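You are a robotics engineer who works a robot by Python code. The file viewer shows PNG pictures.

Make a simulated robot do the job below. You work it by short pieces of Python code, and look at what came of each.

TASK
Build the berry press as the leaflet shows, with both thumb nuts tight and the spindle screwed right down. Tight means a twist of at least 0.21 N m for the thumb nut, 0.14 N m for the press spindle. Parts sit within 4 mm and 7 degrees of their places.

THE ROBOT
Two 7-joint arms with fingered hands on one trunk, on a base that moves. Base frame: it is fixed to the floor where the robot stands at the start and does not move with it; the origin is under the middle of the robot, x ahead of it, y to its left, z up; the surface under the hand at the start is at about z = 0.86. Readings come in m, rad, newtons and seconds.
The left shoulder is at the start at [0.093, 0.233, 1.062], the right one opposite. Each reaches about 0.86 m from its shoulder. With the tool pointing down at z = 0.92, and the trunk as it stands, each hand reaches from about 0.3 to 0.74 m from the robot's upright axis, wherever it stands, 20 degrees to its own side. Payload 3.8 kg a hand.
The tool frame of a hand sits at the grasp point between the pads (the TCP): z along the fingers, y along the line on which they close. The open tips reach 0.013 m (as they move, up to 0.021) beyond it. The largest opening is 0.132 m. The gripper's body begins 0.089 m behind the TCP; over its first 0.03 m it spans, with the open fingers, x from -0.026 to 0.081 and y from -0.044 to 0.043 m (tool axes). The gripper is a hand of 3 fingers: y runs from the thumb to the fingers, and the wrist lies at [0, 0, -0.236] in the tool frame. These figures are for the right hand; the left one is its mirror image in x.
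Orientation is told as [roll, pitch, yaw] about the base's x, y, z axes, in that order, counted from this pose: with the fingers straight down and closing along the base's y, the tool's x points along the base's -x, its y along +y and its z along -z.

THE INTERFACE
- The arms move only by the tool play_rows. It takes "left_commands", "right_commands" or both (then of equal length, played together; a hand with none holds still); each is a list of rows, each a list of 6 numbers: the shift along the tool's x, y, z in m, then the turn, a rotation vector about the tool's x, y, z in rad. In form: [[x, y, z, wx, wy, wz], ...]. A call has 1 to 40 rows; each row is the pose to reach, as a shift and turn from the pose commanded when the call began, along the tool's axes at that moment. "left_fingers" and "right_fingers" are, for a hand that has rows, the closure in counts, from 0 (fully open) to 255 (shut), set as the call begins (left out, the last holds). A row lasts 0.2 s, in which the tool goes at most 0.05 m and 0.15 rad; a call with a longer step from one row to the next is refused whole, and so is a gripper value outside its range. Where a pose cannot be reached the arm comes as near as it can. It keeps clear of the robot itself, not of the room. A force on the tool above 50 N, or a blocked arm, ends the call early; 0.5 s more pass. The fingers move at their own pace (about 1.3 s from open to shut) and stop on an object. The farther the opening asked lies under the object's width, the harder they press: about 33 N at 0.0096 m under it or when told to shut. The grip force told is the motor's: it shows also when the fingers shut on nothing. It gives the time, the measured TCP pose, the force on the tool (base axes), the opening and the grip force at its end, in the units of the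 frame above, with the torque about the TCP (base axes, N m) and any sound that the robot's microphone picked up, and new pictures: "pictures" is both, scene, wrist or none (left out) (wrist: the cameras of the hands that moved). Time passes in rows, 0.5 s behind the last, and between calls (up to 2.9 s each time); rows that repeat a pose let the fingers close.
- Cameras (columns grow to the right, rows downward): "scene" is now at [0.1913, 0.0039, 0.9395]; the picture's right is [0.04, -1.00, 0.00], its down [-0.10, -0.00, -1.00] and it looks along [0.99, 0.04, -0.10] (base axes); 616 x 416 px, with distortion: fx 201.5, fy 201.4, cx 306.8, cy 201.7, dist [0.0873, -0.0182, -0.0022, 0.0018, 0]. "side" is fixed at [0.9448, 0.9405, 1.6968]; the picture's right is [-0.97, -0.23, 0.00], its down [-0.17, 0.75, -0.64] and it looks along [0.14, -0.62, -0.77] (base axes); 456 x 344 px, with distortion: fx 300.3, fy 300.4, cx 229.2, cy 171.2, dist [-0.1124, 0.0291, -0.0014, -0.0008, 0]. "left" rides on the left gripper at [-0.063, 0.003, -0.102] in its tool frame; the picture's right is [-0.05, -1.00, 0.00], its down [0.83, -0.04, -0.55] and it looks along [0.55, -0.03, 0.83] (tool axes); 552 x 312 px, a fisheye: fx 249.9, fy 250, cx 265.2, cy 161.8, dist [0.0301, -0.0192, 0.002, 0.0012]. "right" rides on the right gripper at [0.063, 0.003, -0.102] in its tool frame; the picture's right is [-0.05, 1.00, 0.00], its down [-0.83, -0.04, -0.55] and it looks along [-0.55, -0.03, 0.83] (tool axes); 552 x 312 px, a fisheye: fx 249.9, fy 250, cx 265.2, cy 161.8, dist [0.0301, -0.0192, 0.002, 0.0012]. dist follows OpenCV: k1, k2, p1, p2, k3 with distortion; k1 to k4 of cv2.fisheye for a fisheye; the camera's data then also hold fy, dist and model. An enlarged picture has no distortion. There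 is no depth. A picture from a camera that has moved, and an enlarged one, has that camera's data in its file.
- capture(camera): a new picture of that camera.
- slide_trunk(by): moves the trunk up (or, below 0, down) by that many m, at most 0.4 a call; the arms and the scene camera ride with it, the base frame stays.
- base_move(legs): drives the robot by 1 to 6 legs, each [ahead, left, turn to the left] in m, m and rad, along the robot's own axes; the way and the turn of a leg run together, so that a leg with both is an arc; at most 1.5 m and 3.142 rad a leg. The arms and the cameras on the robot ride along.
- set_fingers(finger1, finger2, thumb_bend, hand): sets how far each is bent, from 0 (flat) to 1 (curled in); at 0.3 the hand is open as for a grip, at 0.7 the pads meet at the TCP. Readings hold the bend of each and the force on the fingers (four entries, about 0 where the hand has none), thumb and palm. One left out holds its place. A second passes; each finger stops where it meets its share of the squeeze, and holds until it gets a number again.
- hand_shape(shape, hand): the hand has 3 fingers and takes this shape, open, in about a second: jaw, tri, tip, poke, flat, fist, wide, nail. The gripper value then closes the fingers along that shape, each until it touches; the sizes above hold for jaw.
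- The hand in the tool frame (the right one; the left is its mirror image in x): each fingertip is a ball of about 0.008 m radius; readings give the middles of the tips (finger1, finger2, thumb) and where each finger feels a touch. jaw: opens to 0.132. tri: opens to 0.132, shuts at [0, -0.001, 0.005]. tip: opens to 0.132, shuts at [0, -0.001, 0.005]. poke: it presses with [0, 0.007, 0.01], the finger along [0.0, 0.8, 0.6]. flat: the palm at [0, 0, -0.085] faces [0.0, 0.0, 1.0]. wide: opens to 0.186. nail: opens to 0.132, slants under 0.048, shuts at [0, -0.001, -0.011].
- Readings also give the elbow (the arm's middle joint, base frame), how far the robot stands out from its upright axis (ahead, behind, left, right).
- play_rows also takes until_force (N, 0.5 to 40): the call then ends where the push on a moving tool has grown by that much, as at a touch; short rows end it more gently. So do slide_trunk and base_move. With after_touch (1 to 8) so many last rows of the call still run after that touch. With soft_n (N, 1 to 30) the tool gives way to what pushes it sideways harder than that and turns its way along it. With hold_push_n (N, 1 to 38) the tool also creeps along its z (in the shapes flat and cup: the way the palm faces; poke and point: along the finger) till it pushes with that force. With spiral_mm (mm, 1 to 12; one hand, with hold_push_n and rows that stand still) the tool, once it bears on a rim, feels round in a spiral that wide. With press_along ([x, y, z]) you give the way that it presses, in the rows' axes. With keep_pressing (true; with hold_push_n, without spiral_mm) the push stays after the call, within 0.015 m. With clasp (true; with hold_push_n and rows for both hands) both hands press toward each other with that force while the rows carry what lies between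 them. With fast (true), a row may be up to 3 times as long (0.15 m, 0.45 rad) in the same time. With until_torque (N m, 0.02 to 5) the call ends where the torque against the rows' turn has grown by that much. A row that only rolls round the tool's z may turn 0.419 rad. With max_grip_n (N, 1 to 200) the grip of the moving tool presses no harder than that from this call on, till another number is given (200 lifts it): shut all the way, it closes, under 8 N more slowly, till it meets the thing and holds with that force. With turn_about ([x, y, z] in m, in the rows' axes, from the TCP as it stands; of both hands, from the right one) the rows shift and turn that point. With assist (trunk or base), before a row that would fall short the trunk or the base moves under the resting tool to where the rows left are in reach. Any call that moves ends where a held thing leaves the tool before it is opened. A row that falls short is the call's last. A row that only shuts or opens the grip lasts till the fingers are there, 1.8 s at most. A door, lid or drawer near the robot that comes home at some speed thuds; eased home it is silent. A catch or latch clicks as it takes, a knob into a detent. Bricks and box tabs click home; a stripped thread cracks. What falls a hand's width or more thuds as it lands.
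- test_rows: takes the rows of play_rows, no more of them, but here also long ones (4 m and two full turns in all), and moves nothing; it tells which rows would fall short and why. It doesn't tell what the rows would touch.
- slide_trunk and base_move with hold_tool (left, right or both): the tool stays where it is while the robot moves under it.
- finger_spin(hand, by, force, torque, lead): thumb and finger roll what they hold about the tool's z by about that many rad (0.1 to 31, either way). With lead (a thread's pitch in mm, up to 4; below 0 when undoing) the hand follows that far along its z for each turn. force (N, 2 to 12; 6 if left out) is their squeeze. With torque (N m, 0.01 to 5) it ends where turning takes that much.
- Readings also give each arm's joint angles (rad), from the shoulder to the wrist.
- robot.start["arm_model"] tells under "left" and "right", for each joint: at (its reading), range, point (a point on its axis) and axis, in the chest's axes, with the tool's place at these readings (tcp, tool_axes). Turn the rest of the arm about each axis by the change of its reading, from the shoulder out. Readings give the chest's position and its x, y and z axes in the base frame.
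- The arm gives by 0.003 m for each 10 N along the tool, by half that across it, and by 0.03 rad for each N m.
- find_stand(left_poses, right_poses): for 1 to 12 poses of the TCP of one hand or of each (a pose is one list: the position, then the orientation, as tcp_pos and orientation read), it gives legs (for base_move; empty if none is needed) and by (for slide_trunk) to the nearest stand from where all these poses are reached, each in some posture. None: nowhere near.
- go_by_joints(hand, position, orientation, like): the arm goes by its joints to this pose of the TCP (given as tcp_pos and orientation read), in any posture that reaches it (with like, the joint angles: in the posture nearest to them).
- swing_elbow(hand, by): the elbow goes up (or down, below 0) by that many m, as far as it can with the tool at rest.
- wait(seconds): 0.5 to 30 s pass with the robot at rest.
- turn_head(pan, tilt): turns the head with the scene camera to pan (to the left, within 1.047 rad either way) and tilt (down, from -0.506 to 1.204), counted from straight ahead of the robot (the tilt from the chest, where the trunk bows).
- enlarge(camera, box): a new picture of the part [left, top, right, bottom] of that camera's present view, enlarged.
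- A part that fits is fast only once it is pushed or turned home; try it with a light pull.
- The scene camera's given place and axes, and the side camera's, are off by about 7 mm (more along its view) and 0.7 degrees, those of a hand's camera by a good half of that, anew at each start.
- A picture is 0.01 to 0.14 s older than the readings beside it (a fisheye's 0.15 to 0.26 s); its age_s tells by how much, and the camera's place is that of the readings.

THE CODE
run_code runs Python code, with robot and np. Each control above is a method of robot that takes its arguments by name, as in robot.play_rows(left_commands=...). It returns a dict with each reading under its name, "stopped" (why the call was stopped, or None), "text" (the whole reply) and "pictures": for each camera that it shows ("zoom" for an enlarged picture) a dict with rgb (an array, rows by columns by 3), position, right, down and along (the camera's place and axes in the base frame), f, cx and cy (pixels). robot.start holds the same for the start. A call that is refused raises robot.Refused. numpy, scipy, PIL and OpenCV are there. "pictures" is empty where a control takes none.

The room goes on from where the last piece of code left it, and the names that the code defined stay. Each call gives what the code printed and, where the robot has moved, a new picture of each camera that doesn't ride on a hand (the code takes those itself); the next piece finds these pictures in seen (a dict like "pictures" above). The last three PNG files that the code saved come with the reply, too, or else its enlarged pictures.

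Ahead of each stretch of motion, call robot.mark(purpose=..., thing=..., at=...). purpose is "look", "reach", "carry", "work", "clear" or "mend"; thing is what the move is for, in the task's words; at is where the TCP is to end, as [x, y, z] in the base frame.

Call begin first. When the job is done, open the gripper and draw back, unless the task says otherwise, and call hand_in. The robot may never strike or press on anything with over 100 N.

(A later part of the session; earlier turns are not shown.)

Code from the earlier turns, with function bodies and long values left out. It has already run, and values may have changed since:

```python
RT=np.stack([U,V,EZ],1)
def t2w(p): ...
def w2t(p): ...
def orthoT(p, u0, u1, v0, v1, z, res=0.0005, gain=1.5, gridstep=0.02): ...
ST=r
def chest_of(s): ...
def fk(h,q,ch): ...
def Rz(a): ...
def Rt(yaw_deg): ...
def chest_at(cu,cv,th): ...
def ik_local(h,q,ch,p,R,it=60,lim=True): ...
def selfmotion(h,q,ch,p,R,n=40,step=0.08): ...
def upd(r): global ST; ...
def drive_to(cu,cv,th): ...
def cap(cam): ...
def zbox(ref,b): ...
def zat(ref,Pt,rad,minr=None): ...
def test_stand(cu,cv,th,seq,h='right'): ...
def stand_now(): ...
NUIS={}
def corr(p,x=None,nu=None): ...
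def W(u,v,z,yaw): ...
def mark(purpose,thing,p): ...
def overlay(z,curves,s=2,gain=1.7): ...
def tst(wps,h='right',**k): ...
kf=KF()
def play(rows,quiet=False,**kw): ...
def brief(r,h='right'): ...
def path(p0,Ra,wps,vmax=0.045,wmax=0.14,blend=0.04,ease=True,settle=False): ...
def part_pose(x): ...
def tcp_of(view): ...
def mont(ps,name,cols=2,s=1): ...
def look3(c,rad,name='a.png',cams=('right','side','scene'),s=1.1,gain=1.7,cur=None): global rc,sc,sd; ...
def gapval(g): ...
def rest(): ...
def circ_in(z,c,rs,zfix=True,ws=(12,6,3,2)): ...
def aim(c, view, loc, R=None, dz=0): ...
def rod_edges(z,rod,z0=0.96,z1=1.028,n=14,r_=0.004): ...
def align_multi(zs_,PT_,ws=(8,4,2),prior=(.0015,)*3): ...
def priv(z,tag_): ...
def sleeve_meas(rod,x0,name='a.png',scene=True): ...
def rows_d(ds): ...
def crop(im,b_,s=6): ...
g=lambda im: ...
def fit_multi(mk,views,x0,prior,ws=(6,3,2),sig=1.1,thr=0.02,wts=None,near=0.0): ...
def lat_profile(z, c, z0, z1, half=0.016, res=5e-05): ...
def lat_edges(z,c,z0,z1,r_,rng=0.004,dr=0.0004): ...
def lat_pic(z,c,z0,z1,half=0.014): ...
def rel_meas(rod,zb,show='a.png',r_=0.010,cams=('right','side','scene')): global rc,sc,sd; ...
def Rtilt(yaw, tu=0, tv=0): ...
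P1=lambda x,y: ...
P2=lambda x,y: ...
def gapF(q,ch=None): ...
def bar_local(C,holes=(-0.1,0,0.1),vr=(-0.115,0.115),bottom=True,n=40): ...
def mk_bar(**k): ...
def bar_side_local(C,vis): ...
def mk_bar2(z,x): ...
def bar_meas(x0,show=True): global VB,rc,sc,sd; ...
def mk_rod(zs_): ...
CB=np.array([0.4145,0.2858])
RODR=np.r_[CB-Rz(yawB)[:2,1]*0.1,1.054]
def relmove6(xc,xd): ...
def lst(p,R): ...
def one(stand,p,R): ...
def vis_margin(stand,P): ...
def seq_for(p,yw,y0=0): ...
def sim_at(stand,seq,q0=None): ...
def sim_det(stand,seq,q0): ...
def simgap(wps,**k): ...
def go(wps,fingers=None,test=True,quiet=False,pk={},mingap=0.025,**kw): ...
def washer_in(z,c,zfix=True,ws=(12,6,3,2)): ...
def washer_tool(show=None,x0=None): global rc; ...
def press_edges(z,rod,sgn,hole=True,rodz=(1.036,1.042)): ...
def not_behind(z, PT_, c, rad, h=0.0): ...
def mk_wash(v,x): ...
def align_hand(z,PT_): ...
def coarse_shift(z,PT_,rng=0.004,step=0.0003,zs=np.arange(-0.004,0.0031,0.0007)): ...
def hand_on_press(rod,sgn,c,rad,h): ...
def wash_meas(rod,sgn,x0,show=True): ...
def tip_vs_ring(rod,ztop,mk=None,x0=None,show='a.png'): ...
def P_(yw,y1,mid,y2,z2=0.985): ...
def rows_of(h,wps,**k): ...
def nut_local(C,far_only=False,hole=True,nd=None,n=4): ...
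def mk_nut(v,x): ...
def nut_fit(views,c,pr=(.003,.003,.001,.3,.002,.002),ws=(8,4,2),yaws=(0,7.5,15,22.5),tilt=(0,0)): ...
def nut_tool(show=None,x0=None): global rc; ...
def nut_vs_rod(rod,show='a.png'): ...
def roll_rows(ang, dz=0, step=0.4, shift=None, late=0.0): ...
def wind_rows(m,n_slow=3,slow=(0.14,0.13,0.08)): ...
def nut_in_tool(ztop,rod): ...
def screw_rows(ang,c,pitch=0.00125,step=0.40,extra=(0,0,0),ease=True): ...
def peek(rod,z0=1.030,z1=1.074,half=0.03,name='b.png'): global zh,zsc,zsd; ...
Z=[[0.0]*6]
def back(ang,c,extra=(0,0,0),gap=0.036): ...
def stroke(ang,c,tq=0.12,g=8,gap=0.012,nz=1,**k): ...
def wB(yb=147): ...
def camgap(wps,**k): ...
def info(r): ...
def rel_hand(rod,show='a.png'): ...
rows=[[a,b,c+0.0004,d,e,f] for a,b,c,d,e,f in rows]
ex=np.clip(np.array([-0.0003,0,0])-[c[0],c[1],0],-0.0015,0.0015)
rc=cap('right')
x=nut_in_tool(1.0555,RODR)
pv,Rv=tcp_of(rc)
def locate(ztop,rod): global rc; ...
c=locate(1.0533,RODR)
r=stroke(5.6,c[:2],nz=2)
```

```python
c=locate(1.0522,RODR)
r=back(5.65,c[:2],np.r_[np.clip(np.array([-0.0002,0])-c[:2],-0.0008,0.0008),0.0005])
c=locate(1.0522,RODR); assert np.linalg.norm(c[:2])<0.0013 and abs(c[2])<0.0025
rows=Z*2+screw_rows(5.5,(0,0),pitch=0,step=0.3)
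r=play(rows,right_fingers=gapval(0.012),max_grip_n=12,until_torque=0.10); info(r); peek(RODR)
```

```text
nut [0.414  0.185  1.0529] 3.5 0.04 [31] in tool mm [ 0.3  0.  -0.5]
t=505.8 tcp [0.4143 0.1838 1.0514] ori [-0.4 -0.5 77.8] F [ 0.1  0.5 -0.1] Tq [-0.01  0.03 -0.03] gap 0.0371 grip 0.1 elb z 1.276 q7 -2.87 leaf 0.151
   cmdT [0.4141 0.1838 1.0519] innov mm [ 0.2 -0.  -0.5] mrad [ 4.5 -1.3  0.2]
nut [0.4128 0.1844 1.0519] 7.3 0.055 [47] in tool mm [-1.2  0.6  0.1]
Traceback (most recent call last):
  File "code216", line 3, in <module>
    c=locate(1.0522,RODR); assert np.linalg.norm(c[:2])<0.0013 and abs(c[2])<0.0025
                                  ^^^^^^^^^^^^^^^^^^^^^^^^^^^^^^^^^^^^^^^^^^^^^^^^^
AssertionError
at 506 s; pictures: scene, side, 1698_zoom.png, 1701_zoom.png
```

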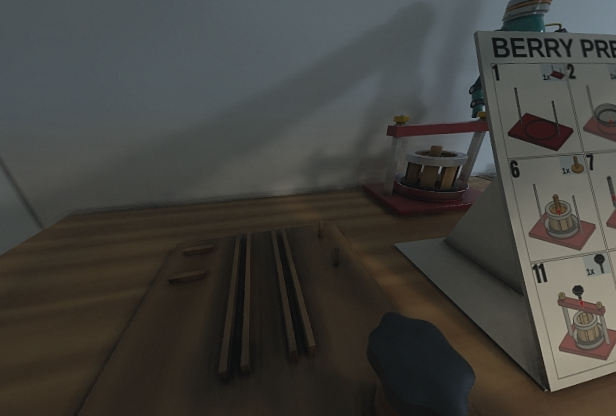

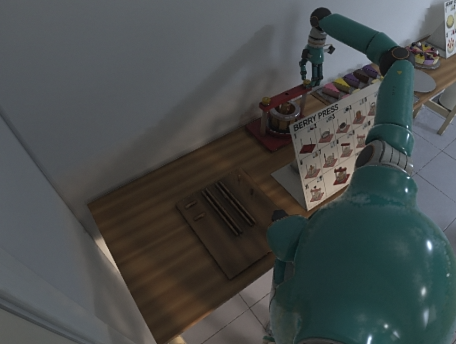

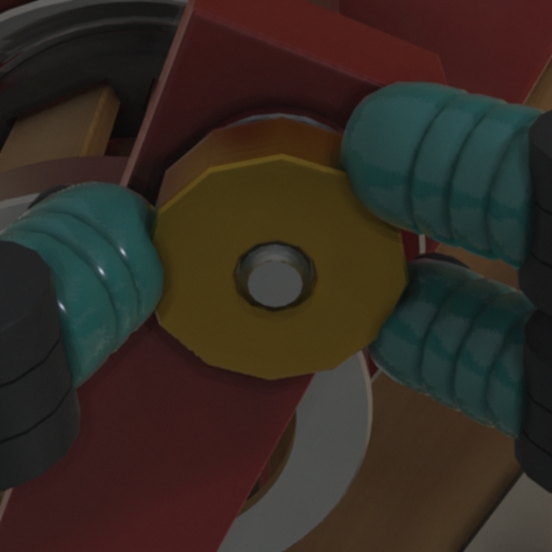

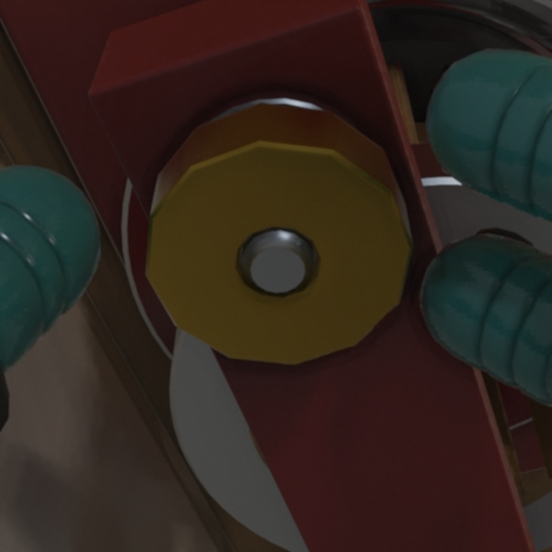

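```python
s0=[-0.0007,0.0004,0]
rows=[s0+[0,0,0]]*2+[s0+x[3:] for x in screw_rows(5.5,(0,0),pitch=0,step=0.3)]
r=play(rows,right_fingers=gapval(0.012),max_grip_n=12,until_torque=0.10); info(r); peek(RODR)
```

```text
KF reset [ 0.0018  0.0015 -0.0009 -0.0152 -0.0006  2.2552]
t=510.2 tcp [0.4139 0.1872 1.0511] ori [  -0.3    0.4 -153. ] F [-1.5  1.6  0.4] Tq [ 0.03 -0.   -0.15] gap 0.0222 grip 12.0 elb z 1.271 q7 1.17 leaf 0.150
   > stopped in row 18 (right hand): the torque grew by the amount asked; the commanded pose is now the measured one
   cmdT [0.4142 0.1869 1.051 ] innov mm [ 0.4  2.3 -0.9] mrad [ -10.9  -10.6 2255.2]
   mean F None tips [[11.7, 15.7, 4.6], [-12.2, 16.7, 4.9], [0.3, -19.9, 3.1]] ff [5.3, 9.4, 0.1, 0.1, 10.6, 0.0] [1.745, -4.189]
at 510 s; pictures: scene, side, b.png
```

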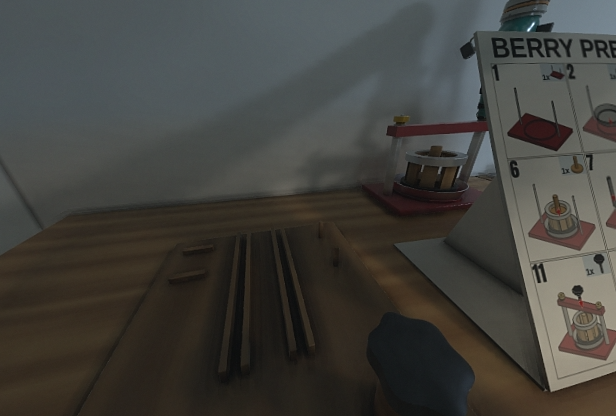

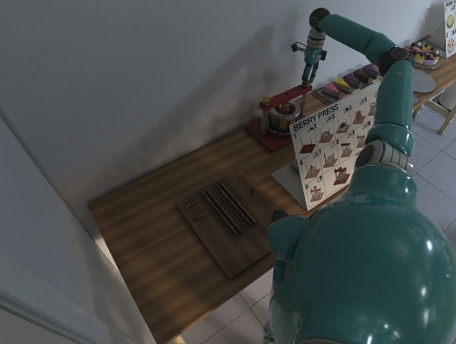

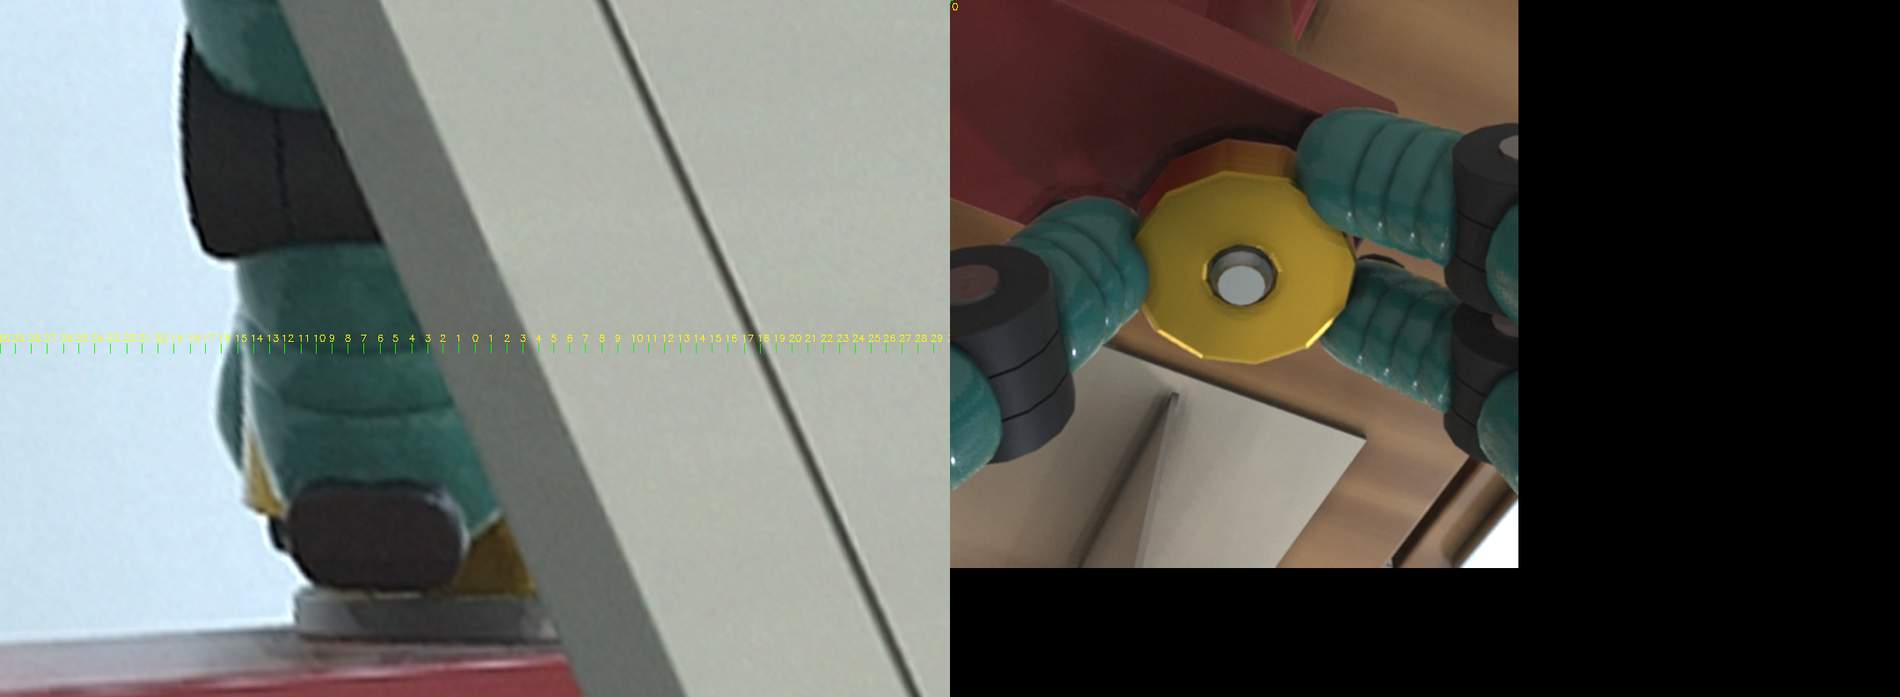

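```python
r=play(Z*2,right_fingers=gapval(0.006),max_grip_n=26); info(r)
t0=r['right_ft_torque'][2]; th=float(np.clip(0.31-t0,0.25,0.45)); print(t0,th)
r=play([[0,0,0,0,0,0.04*k] for k in range(1,24)],until_torque=th); info(r); r=rest(); brief(r); peek(RODR)
```

```text
t=510.8 tcp [0.4138 0.1875 1.0509] ori [  -0.3    0.3 -153.2] F [-1.7  1.  -0.3] Tq [-0.01  0.02 -0.14] gap 0.0221 grip 26.7 elb z 1.271 q7 1.17 leaf 0.149
   cmdT [0.4141 0.1871 1.051 ] innov mm [-0.2  0.4  0. ] mrad [-0.5  0.9 -3. ]
   mean F [-1.4  1.8  0.1] tips [[11.5, 15.3, 3.7], [-12.2, 16.7, 4.9], [0.4, -19.1, 2.6]] ff [11.9, 16.7, 0.1, 0.0, 24.2, 0.1] [1.745, -4.189]
-0.14 0.45
t=516.5 tcp [0.4148 0.1867 1.049 ] ori [ -0.9   0.3 169.7] F [ 2.4 -0.3  0. ] Tq [-0.06 -0.02  0.38] gap 0.0215 grip 25.3 elb z 1.274 q7 1.82 leaf 0.150
   > stopped in row 18 (right hand): the torque grew by the amount asked; the commanded pose is now the measured one
   cmdT [0.4142 0.187  1.0503] innov mm [ 0.4 -0.4 -2. ] mrad [ 7.3 -5.2  0.7]
   mean F None tips [[11.5, 15.3, 3.7], [-12.0, 18.7, 5.0], [0.4, -19.1, 2.6]] ff [19.5, 13.0, 0.1, 0.1, 25.2, 0.0] [1.047, -4.712]
t=517.1 tcp [0.4148 0.1867 1.049 ] ori [ -0.9   0.3 169.7] F [ 2.4 -0.3  0.5] Tq [-0.06  0.02  0.36] gap 0.0215 grip 26.2 elb z 1.274 q7 1.82 leaf 0.150
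at 517 s; pictures: scene, side, b.png
```

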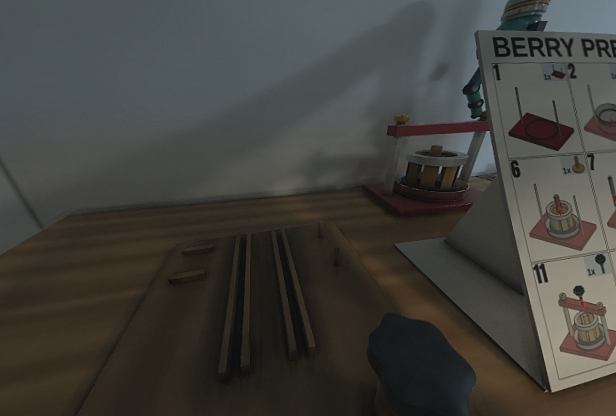

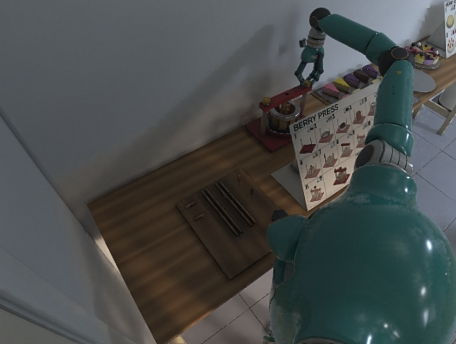

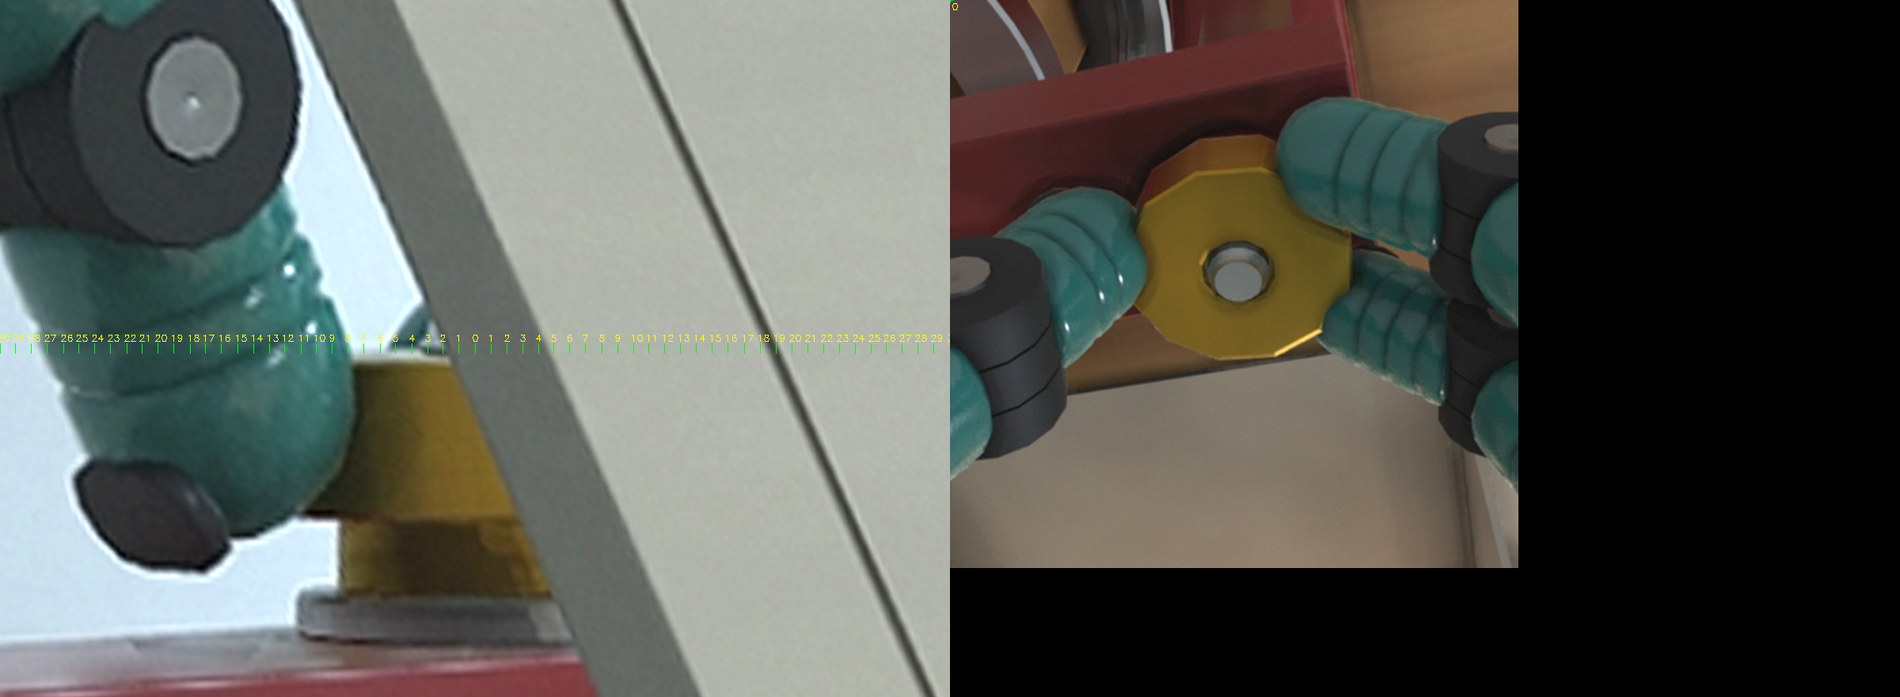

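```python
mark('clear','thumb nut',[0.412,0.22,1.115])
wps=[W(0.4145,0.186,1.078,-170),W(0.412,0.22,1.115,-120)]
rows=Z+rows_of('right',wps,vmax=0.02,wmax=0.3)
r=play(rows,right_fingers=gapval(0.036),fast=True); print(r['right_joint angles'])
sc=cap('scene'); sd=cap('side')
za=zbox(sc,[545,255,616,385]); zb=zbox(sc,[340,290,500,416]); zc=zat(sd,[0.4145,0.286,1.0],0.16); zd=zat(sc,[0.4145,0.286,0.98],0.15)
mont([overlay(za,[],1.5,1.5),overlay(zb,[],1.5,2.5),overlay(zc,[],2,1.7),overlay(zd,[],1.5,1.8)],'a.png',2)
```

```text
KF reset [-0.0004 -0.0006  0.0083  0.0011 -0.0133 -0.0091]
t=520.5 tcp [0.4121 0.2193 1.1233] ori [   0.2    0.7 -120.5] F [0.3 0.5 0.6] Tq [ 0.01 -0.   -0.01] gap 0.0381 grip 0.1 elb z 1.276 q7 0.70 leaf 0.162
   cmdT [0.4121 0.2193 1.1233] innov mm [ 0.1 -0.7  8.3] mrad [ 9.7 -9.1 -9.1]
[0.703, 1.819, -0.375, 1.155, 1.738, -1.845, 0.703]
at 520 s; pictures: scene, side, a.png
```

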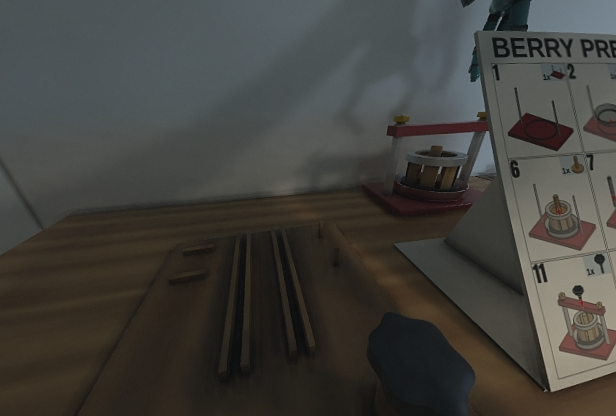

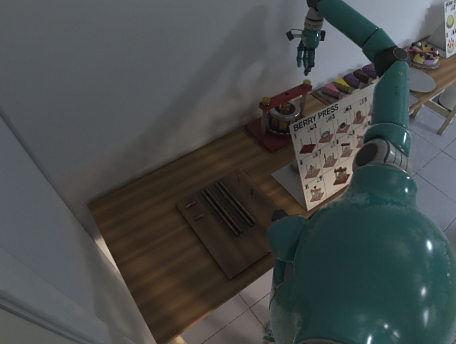

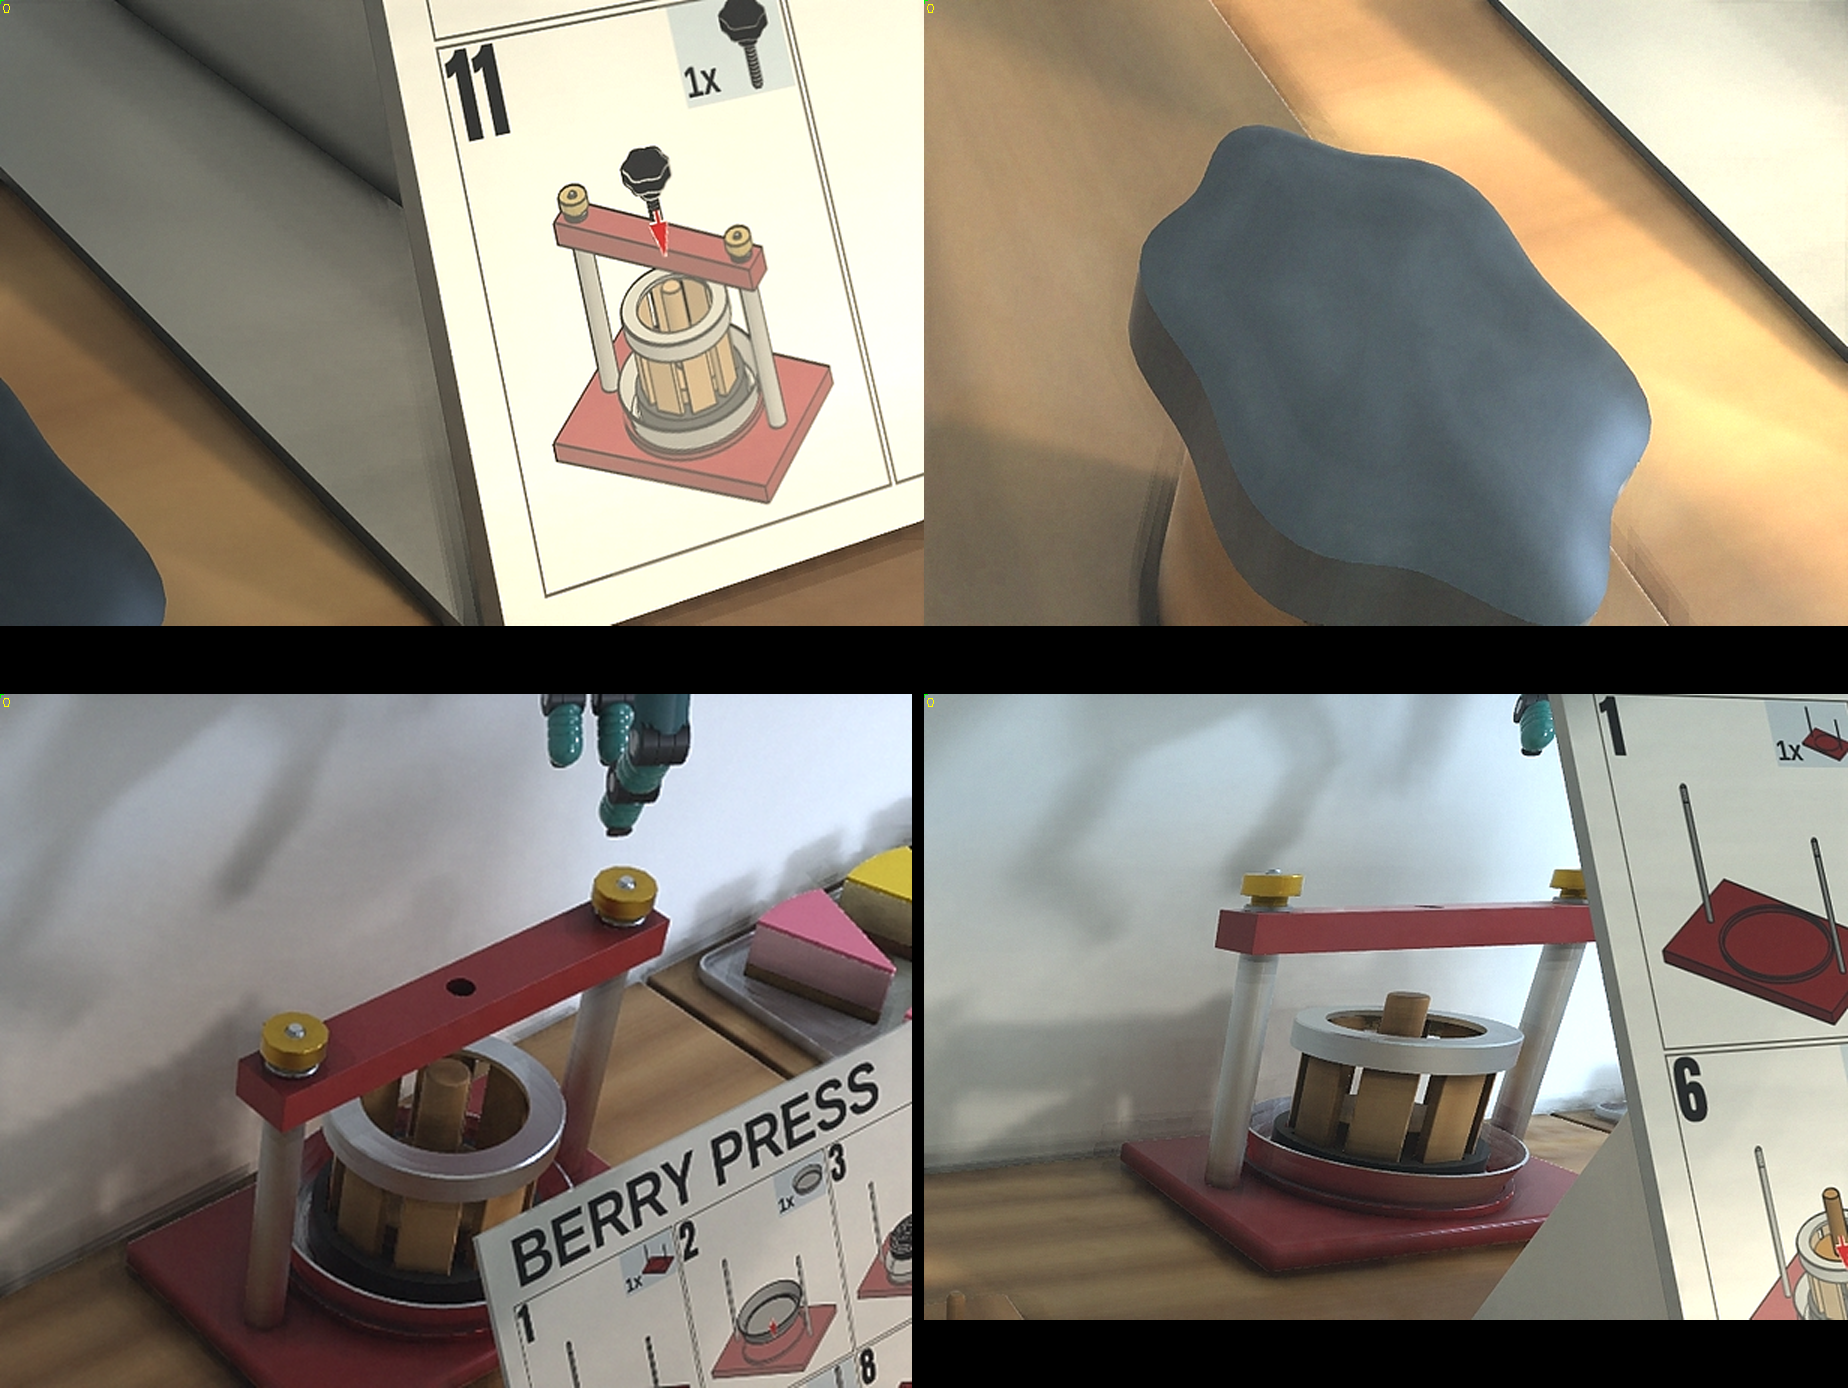

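```python
def knob_outline(y,n=72):
    # y: u,v,z,phi,a,b
    t=np.linspace(0,2*np.pi,n,endpoint=False); r_=y[4]+y[5]*np.cos(6*t); dr=-6*y[5]*np.sin(6*t); a=t+y[3]
    P=np.c_[y[0]+r_*np.cos(a),y[1]+r_*np.sin(a),np.full(n,y[2])]; T=np.c_[dr*np.cos(a)-r_*np.sin(a),dr*np.sin(a)+r_*np.cos(a),0*t]
    return t2w(P),(T/np.linalg.norm(T,axis=1,keepdims=True))@RT.T
def mk_knob(v,x): return lambda y:knob_outline(y)
zk1=zat(sc,[0.072,0.60,0.935],0.04); zk2=zat(sd,[0.072,0.60,0.935],0.05)
mont([orthoT(corr(zk1),0.03,0.12,0.555,0.645,0.935,res=0.00015,gain=2.5,gridstep=0.01),orthoT(corr(zk2),0.03,0.12,0.555,0.645,0.935,res=0.00015,gain=2.5,gridstep=0.01)],'a.png',2)
```

```text
at 520 s; pictures: a.png
```

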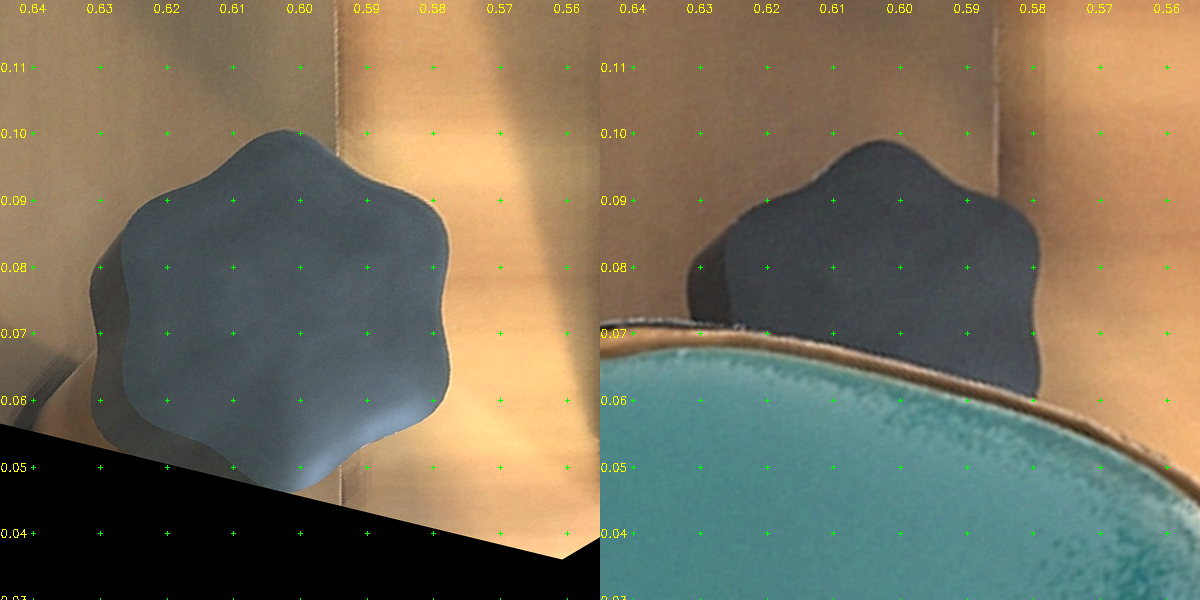

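```python
KN=np.array([0.0705,0.606,0.9416])
print(stand_now())
q0=np.array([1.8,1.2,-2.0,2.4,1.36,-1.0,-1.0])
for st in [(-0.1825,0.659,26.9),(-0.21,0.655,19),(-0.20,0.64,21),(-0.22,0.65,26.9),(-0.24,0.64,26.9),(-0.23,0.66,20),(-0.22,0.62,20),(-0.24,0.62,26.9),(-0.20,0.66,14)]:
    ch=chest_at(*st); p,R=W(*KN[:2],0.9406,60); out=[]
    for q in selfmotion('right',q0,ch,p,R,n=14,step=0.1):
        p_,R_=fk('right',q,ch)[:2]
        if np.linalg.norm(p_-p)<1e-3: out.append((min(gapF(q,ch).values()),q))
    if not out: print(st,'no'); continue
    ok=[o for o in out if o[0]>0.035]; g,q=(ok[0] if ok else max(out,key=lambda o:o[0]))
    seq=[([KN[0],KN[1],1.02],Rt(60)),([0.25,0.58,1.12],Rt(70)),([0.39,0.40,1.16],Rt(80)),([CB[0],CB[1],1.13],Rt(80)),([CB[0],CB[1],1.05],Rt(80))]
    q2,m,e=sim_at(st,seq,q)
    print(st,'gap',g,'best',max(o[0] for o in out),q.round(2),'->',q2.round(2),m,e)
```

```text
(array([-0.1825,  0.6592]), np.float64(26.900002623464747))
(-0.1825, 0.659, 26.9) gap 0.04 best 0.138 [ 1.57  1.14 -1.44  2.71  1.48 -1.38 -0.24] -> [ 1.11  1.85 -1.02  1.43  1.86 -1.57 -2.59] 0.047 0.219
(-0.21, 0.655, 19) gap 0.047 best 0.138 [ 1.6   1.07 -1.43  2.53  1.52 -1.38 -0.49] -> [ 1.49  1.52 -1.29  1.16  1.77 -1.63 -2.65] 0.047 0.0193
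(-0.2, 0.64, 21) gap 0.041 best 0.138 [ 1.6   1.03 -1.42  2.54  1.52 -1.39 -0.4 ] -> [ 1.45  1.6  -1.26  1.29  1.78 -1.62 -2.57] 0.047 0.0347
(-0.22, 0.65, 26.9) gap 0.041 best 0.138 [ 1.52  1.2  -1.39  2.6   1.51 -1.39 -0.42] -> [ 1.33  1.73 -1.21  1.25  1.81 -1.61 -2.64] 0.047 0.0968
(-0.24, 0.64, 26.9) gap 0.045 best 0.138 [ 1.53  1.21 -1.39  2.53  1.53 -1.39 -0.5 ] -> [ 1.43  1.65 -1.29  1.15  1.8  -1.61 -2.66] 0.047 0.0177
(-0.23, 0.66, 20) gap 0.043 best 0.138 [ 1.54  1.13 -1.38  2.5   1.53 -1.4  -0.57] -> [ 1.48  1.48 -1.26  1.03  1.74 -1.66 -2.72] 0.047 0.0001
(-0.22, 0.62, 20) gap 0.041 best 0.138 [ 1.61  0.98 -1.42  2.43  1.54 -1.4  -0.48] -> [ 1.5   1.48 -1.27  1.18  1.75 -1.64 -2.58] 0.047 0.0
(-0.24, 0.62, 26.9) gap 0.039 best 0.138 [ 1.53  1.13 -1.38  2.48  1.53 -1.41 -0.47] -> [ 1.42  1.63 -1.27  1.18  1.79 -1.62 -2.61] 0.047 0.0001
(-0.2, 0.66, 14) gap 0.044 best 0.138 [ 1.61  0.99 -1.42  2.5   1.53 -1.39 -0.53] -> [ 1.53  1.4  -1.27  1.1   1.73 -1.66 -2.67] 0.047 0.0001
at 520 s; pictures: none, as the robot has not moved
```

```python
NS=(-0.215,0.655,13)
(c0,h0)=stand_now(); dth=np.radians(h0-NS[2])
def pre(p,yaw):  # pose at the present stand that rides to p,yaw with the base move
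    d=Rz(dth)@np.array([p[0]-NS[0],p[1]-NS[1],0]); return W(c0[0]+d[0],c0[1]+d[1],p[2],yaw+np.degrees(dth))
ch=chest_of(ST); q0=np.array(ST['right_joint angles']); pA,RA=fk('right',q0,ch)[:2]; e0=fk('right',q0,ch)[2][3][2]
for yk in (0,60):
  wps=[W(0.40,0.42,1.13,-80),W(0.30,0.62,1.11,-10),pre([KN[0]+0.01,KN[1]+0.01,1.04],yk)]; print(yk,w2t(wps[-1][0]),camgap(wps,wmax=0.3))
  for qq in selfmotion('right',q0,ch,pA,RA,n=30,step=0.1)[40::3]:
    ez=fk('right',qq,ch)[2][3][2]; q_=qq.copy(); m=9; em=0
    for p,R in path(pA,RA,wps,wmax=0.3):
        q_,e=ik_local('right',q_,ch,p,R); m=min(m,min(gapF(q_,ch).values())); em=max(em,e)
    q2,m2,e2=sim_at(NS,[([KN[0],KN[1],1.0],Rt(yk)),([KN[0],KN[1],0.9406],Rt(yk))],q_)
    print(qq.round(2),'by %.3f'%(ez-e0),'gap',m,'err %.4f'%em,q_.round(2),'| knob',q2.round(2),m2,e2)
print(test_stand(*NS,[([0.3,0.6,1.12],-30),([KN[0],KN[1],1.04],0),([KN[0],KN[1],0.99],0),([KN[0],KN[1],0.94],0),([0.3,0.6,1.12],40),([CB[0],CB[1],1.13],70),([CB[0],CB[1],1.05],70)]))
print(drive_to(*NS), w2t(ST['left_tcp_pos']),w2t(ST['left_elbow']))
```

```text
0 [0.1137 0.6923 1.04  ] 0.14
[ 1.34  1.88 -1.13  1.19  1.83 -1.76  0.69] by 0.021 gap 0.043 err 0.0000 [ 1.59  0.96 -1.03  2.34  1.81 -1.67  0.4 ] | knob [ 1.4   0.93 -1.2   2.43  1.5  -1.59  0.44] -0.002 0.0
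[ 1.55  1.88 -1.34  1.19  1.83 -1.75  0.69] by 0.024 gap 0.073 err 0.0000 [ 1.72  1.02 -1.19  2.35  1.85 -1.54  0.36] | knob [ 1.55  0.97 -1.36  2.43  1.53 -1.45  0.45] 0.033 0.0
[ 1.75  1.89 -1.56  1.2   1.83 -1.74  0.68] by 0.027 gap 0.096 err 0.0000 [ 1.88  1.06 -1.37  2.35  1.89 -1.41  0.32] | knob [ 1.71  0.98 -1.53  2.43  1.55 -1.31  0.45] 0.072 0.0
[ 1.96  1.88 -1.78  1.19  1.83 -1.73  0.68] by 0.030 gap 0.096 err 0.0001 [ 2.03  1.07 -1.54  2.35  1.93 -1.29  0.28] | knob [ 1.87  0.98 -1.7   2.43  1.58 -1.16  0.45] 0.093 0.0
[ 2.17  1.88 -1.99  1.19  1.83 -1.72  0.68] by 0.033 gap 0.096 err 0.0001 [ 2.19  1.06 -1.72  2.35  1.97 -1.17  0.23] | knob [ 2.03  0.95 -1.87  2.43  1.61 -1.02  0.45] 0.11 0.0
[ 2.37  1.87 -2.21  1.18  1.84 -1.71  0.67] by 0.037 gap 0.096 err 0.0001 [ 2.32  1.04 -1.87  2.35  2.03 -1.07  0.18] | knob [ 2.17  0.9  -2.03  2.43  1.65 -0.88  0.44] 0.124 0.0
[ 2.57  1.86 -2.44  1.17  1.86 -1.69  0.67] by 0.042 gap 0.096 err 0.0001 [ 2.43  1.   -2.    2.35  2.08 -0.97  0.12] | knob [ 2.3   0.83 -2.16  2.42  1.69 -0.74  0.42] 0.136 0.0001
60 [0.1137 0.6923 1.04  ] 0.138
[ 1.34  1.88 -1.13  1.19  1.83 -1.76  0.69] by 0.021 gap 0.029 err 0.0001 [ 1.53  0.93 -0.96  2.34  1.8  -1.73 -0.63] | knob [ 1.34  0.9  -1.13  2.43  1.49 -1.65 -0.61] -0.015 0.0
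[ 1.55  1.88 -1.34  1.19  1.83 -1.75  0.69] by 0.024 gap 0.059 err 0.0000 [ 1.66  1.   -1.11  2.35  1.83 -1.6  -0.67] | knob [ 1.48  0.95 -1.28  2.43  1.52 -1.51 -0.6 ] 0.015 0.0
[ 1.75  1.89 -1.56  1.2   1.83 -1.74  0.68] by 0.027 gap 0.087 err 0.0000 [ 1.8   1.04 -1.28  2.35  1.87 -1.47 -0.7 ] | knob [ 1.63  0.98 -1.44  2.43  1.54 -1.37 -0.6 ] 0.053 0.0
[ 1.96  1.88 -1.78  1.19  1.83 -1.73  0.68] by 0.030 gap 0.096 err 0.0001 [ 1.95  1.07 -1.45  2.35  1.9  -1.35 -0.74] | knob [ 1.79  0.98 -1.61  2.43  1.57 -1.24 -0.6 ] 0.084 0.0
[ 2.17  1.88 -1.99  1.19  1.83 -1.72  0.68] by 0.033 gap 0.096 err 0.0001 [ 2.09  1.07 -1.61  2.35  1.94 -1.24 -0.78] | knob [ 1.93  0.97 -1.77  2.43  1.59 -1.11 -0.6 ] 0.1 0.0
[ 2.37  1.87 -2.21  1.18  1.84 -1.71  0.67] by 0.037 gap 0.096 err 0.0001 [ 2.21  1.06 -1.75  2.35  1.98 -1.15 -0.83] | knob [ 2.06  0.94 -1.91  2.43  1.62 -0.99 -0.6 ] 0.113 0.0
[ 2.57  1.86 -2.44  1.17  1.86 -1.69  0.67] by 0.042 gap 0.096 err 0.0001 [ 2.31  1.04 -1.86  2.35  2.02 -1.07 -0.87] | knob [ 2.17  0.9  -2.02  2.43  1.64 -0.88 -0.61] 0.123 0.0
right hand would fall short: row 6, 7 (row 6: joint 3, 7 at its end (1 is at the shoulder); short by 0.032 m and 0.576 rad; another posture of the arm reaches the last po
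[-0.03204306724313609, 0.00713645561414409, -0.24260081181530946] [-0.193   0.9909  0.3874] [-0.3679  0.9541  0.8777]
at 520 s; pictures: scene, side
```

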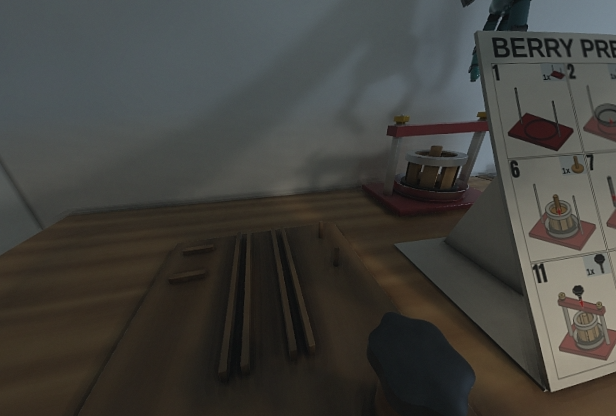

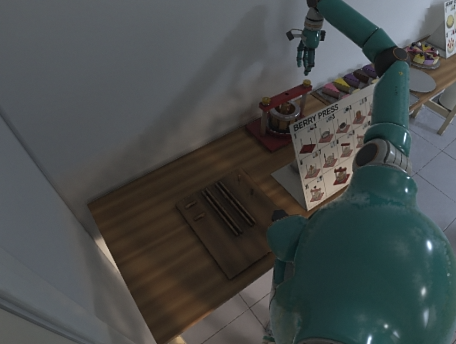

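```python
mark('reach','press spindle',[KN[0],KN[1],0.9406])
r=upd(robot.swing_elbow(hand='right',by=0.032)); kf.update(r); brief(r); print(r['right_joint angles'])
pP=pre([KN[0]+0.012,KN[1]+0.002,1.01],180); print(w2t(pP[0]))
wps=[W(0.40,0.42,1.13,-50),W(0.31,0.60,1.11,45),W(0.19,0.68,1.06,140),pP]
pk=dict(wmax=0.36,settle=True)
m,q=simgap(wps,**pk); print(tst(wps,**pk),m,q.round(2),camgap(wps,**pk),len(rows_of('right',wps,**pk)))
print(sim_at(NS,[([KN[0],KN[1],0.99],Rt(180)),([KN[0],KN[1],0.9406],Rt(180))],q))
```

```text
t=522.6 tcp [0.4121 0.2192 1.1231] ori [   0.2    0.7 -120.5] F [-0.1  0.3  0.1] Tq [-0.   -0.03  0.  ] gap 0.0381 grip 0.1 elb z 1.298 q7 0.69 leaf 0.185
[1.564, 1.88, -1.37, 1.192, 1.831, -1.745, 0.686]
[0.1176 0.6851 1.01  ]
every row is in reach 0.032 [ 1.52  0.98 -1.09  2.37  1.72 -1.63 -2.77] 0.097 19
(array([ 1.4131,  0.9322, -1.2066,  2.4283,  1.5027, -1.5772, -2.703 ]), np.float64(-0.0), np.float64(0.0))
at 523 s; pictures: scene, side
```

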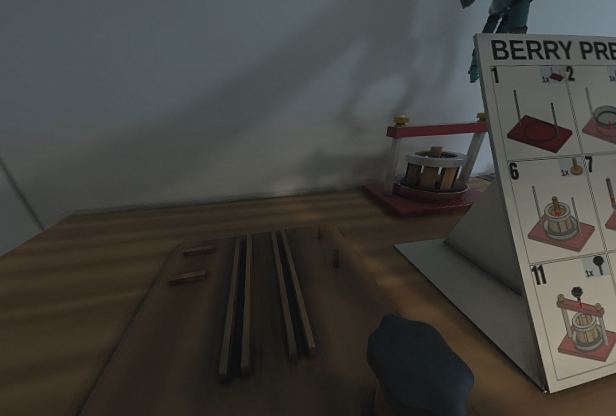

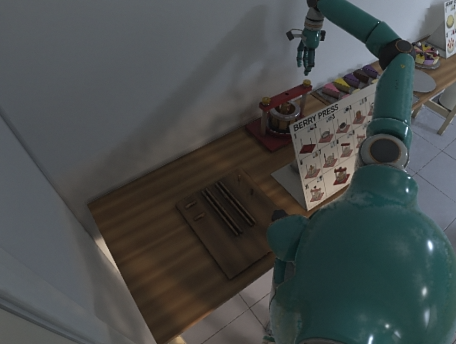

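```python
r=upd(robot.swing_elbow(hand='right',by=0.016)); kf.update(r); brief(r); print(r['right_joint angles'])
m,q=simgap(wps,**pk); print(tst(wps,**pk),m,q.round(2),camgap(wps,**pk))
print(sim_at(NS,[([KN[0],KN[1],0.99],Rt(180)),([KN[0],KN[1],0.9406],Rt(180))],q))
```

```text
KF reset [-0.0022  0.0013  0.0047 -0.0073 -0.0034  0.0009]
t=524.3 tcp [0.4095 0.2188 1.1279] ori [   0.6    0.8 -120.5] F [ 0.4  0.6 -0.2] Tq [-0.   -0.01 -0.01] gap 0.0381 grip 0.0 elb z 1.307 q7 0.68 leaf 0.194
[2.169, 1.883, -1.99, 1.196, 1.826, -1.721, 0.681]
every row is in reach 0.096 [ 1.91  1.06 -1.53  2.37  1.81 -1.29 -2.83] 0.097
(array([ 1.8118,  0.9837, -1.6374,  2.4321,  1.5707, -1.216 , -2.6903]), np.float64(0.087), np.float64(0.0))
at 524 s; pictures: scene, side
```

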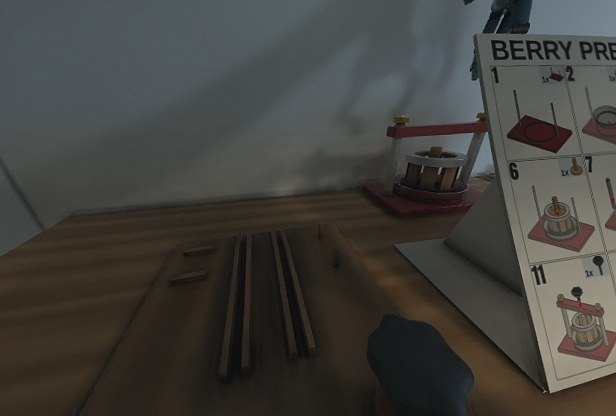

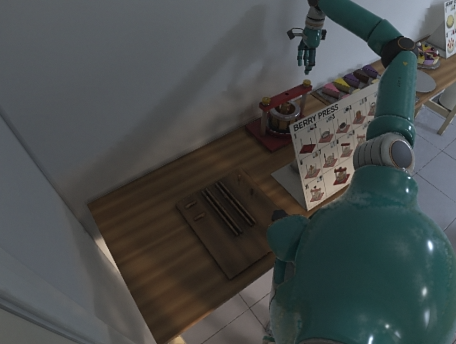

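```python
r=go(wps,pk=pk,fast=True,fingers=gapval(0.064)); print(r['right_joint angles'],gapF(r['right_joint angles']))
q=np.array(r['right_joint angles']); g=gapF(q,chest_at(*NS)); print(g)
assert r['stopped'] is None and min(g.values())>0.05
r=upd(robot.base_move(legs=[drive_to(*NS)])); kf.reset(r); brief(r); print(stand_now(),r['right_joint angles'],r['head pan, tilt'])
```

```text
t=528.8 tcp [0.1191 0.6846 1.0076] ori [  -0.1   -0.2 -166.3] F [-0.9 -0.5 -0.6] Tq [-0.01  0.01 -0.03] gap 0.0631 grip 0.0 elb z 1.320 q7 -2.83 leaf 0.166
   cmdT [0.1186 0.685  1.0086] innov mm [ 1.5 -0.4 -2.4] mrad [ 0.3  3.2 -2.7]
[1.906, 1.063, -1.527, 2.372, 1.812, -1.293, -2.831] {'fore': np.float64(0.138), 'hand': np.float64(0.176), 'elbow': np.float64(0.14), 'upper': np.float64(0.104)}
{'fore': np.float64(0.127), 'hand': np.float64(0.128), 'elbow': np.float64(0.137), 'upper': np.float64(0.131)}
t=530.2 tcp [0.0839 0.6087 1.0072] ori [ -0.1  -0.2 179.9] F [0.6 0.5 0.1] Tq [-0.01  0.06 -0.02] gap 0.0631 grip 0.0 elb z 1.318 q7 -2.83 leaf 0.138
(array([-0.2123,  0.6538]), np.float64(13.263607099351155)) [1.906, 1.063, -1.527, 2.374, 1.808, -1.293, -2.827] [-0.723, 0.421]
at 530 s; pictures: scene, side
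```

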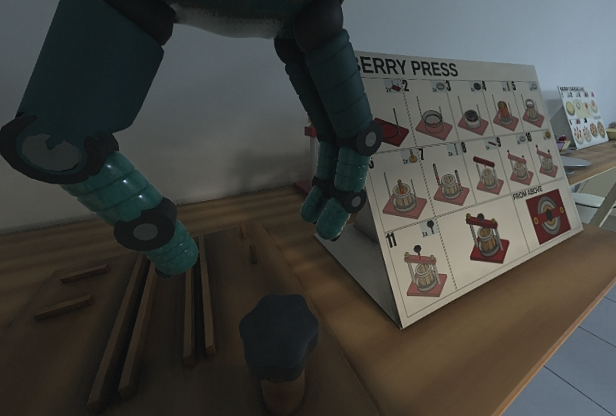

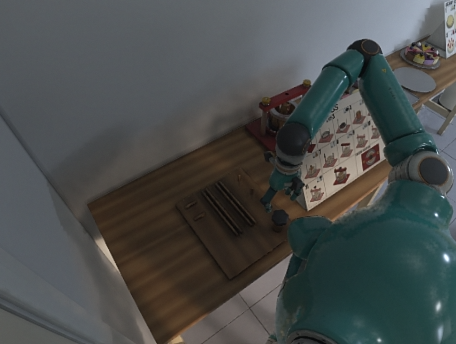

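```python
zs=look3([KN[0],KN[1],0.925],0.05,None)
za=zbox(sc,[455,200,525,275]); zb=zbox(sc,[505,180,590,255])
mont([overlay(z,[],1.1,2.2) for z in zs]+[overlay(za,[],1,1.5),overlay(zb,[],1,1.5)],'a.png',3)
def knob_fit(z,x0,pr=(.004,.004,.004,.2,.0001,.0001),ws=(20,10,4,2)):
    return fit_multi(mk_knob,[z],x0,pr,ws=ws)
z=priv(zat(rc,KN,0.04),'kn'); NUIS.pop(z['key'],None); pv,Rv=tcp_of(rc)
x,res,n=knob_fit(z,np.r_[KN,0,0.0241,0.0017],(.004,.004,.0001,.2,.002,.001)); print(x,res,n,Rv.T@(t2w(x[:3])-pv))
z2=priv(zat(sc,KN,0.04),'kn2'); NUIS.pop(z2['key'],None)
x2,res,n=knob_fit(z2,np.r_[KN,0,0.0241,0.0017],(.004,.004,.0001,.2,.002,.001)); print(x2,res,n)
mont([overlay(z,[knob_outline(x)[0]],1.5,2.5),overlay(z2,[knob_outline(x2)[0]],1.3,2.5)],'b.png',2)
```

```text
[ 0.072   0.6055  0.9416 -0.0311  0.0234  0.0014] 0.11 [49] [-0.0125  0.0019  0.065 ]
[0.0701 0.6063 0.9416 0.0112 0.024  0.0018] 0.061 [72]
at 530 s; pictures: a.png, b.png
```

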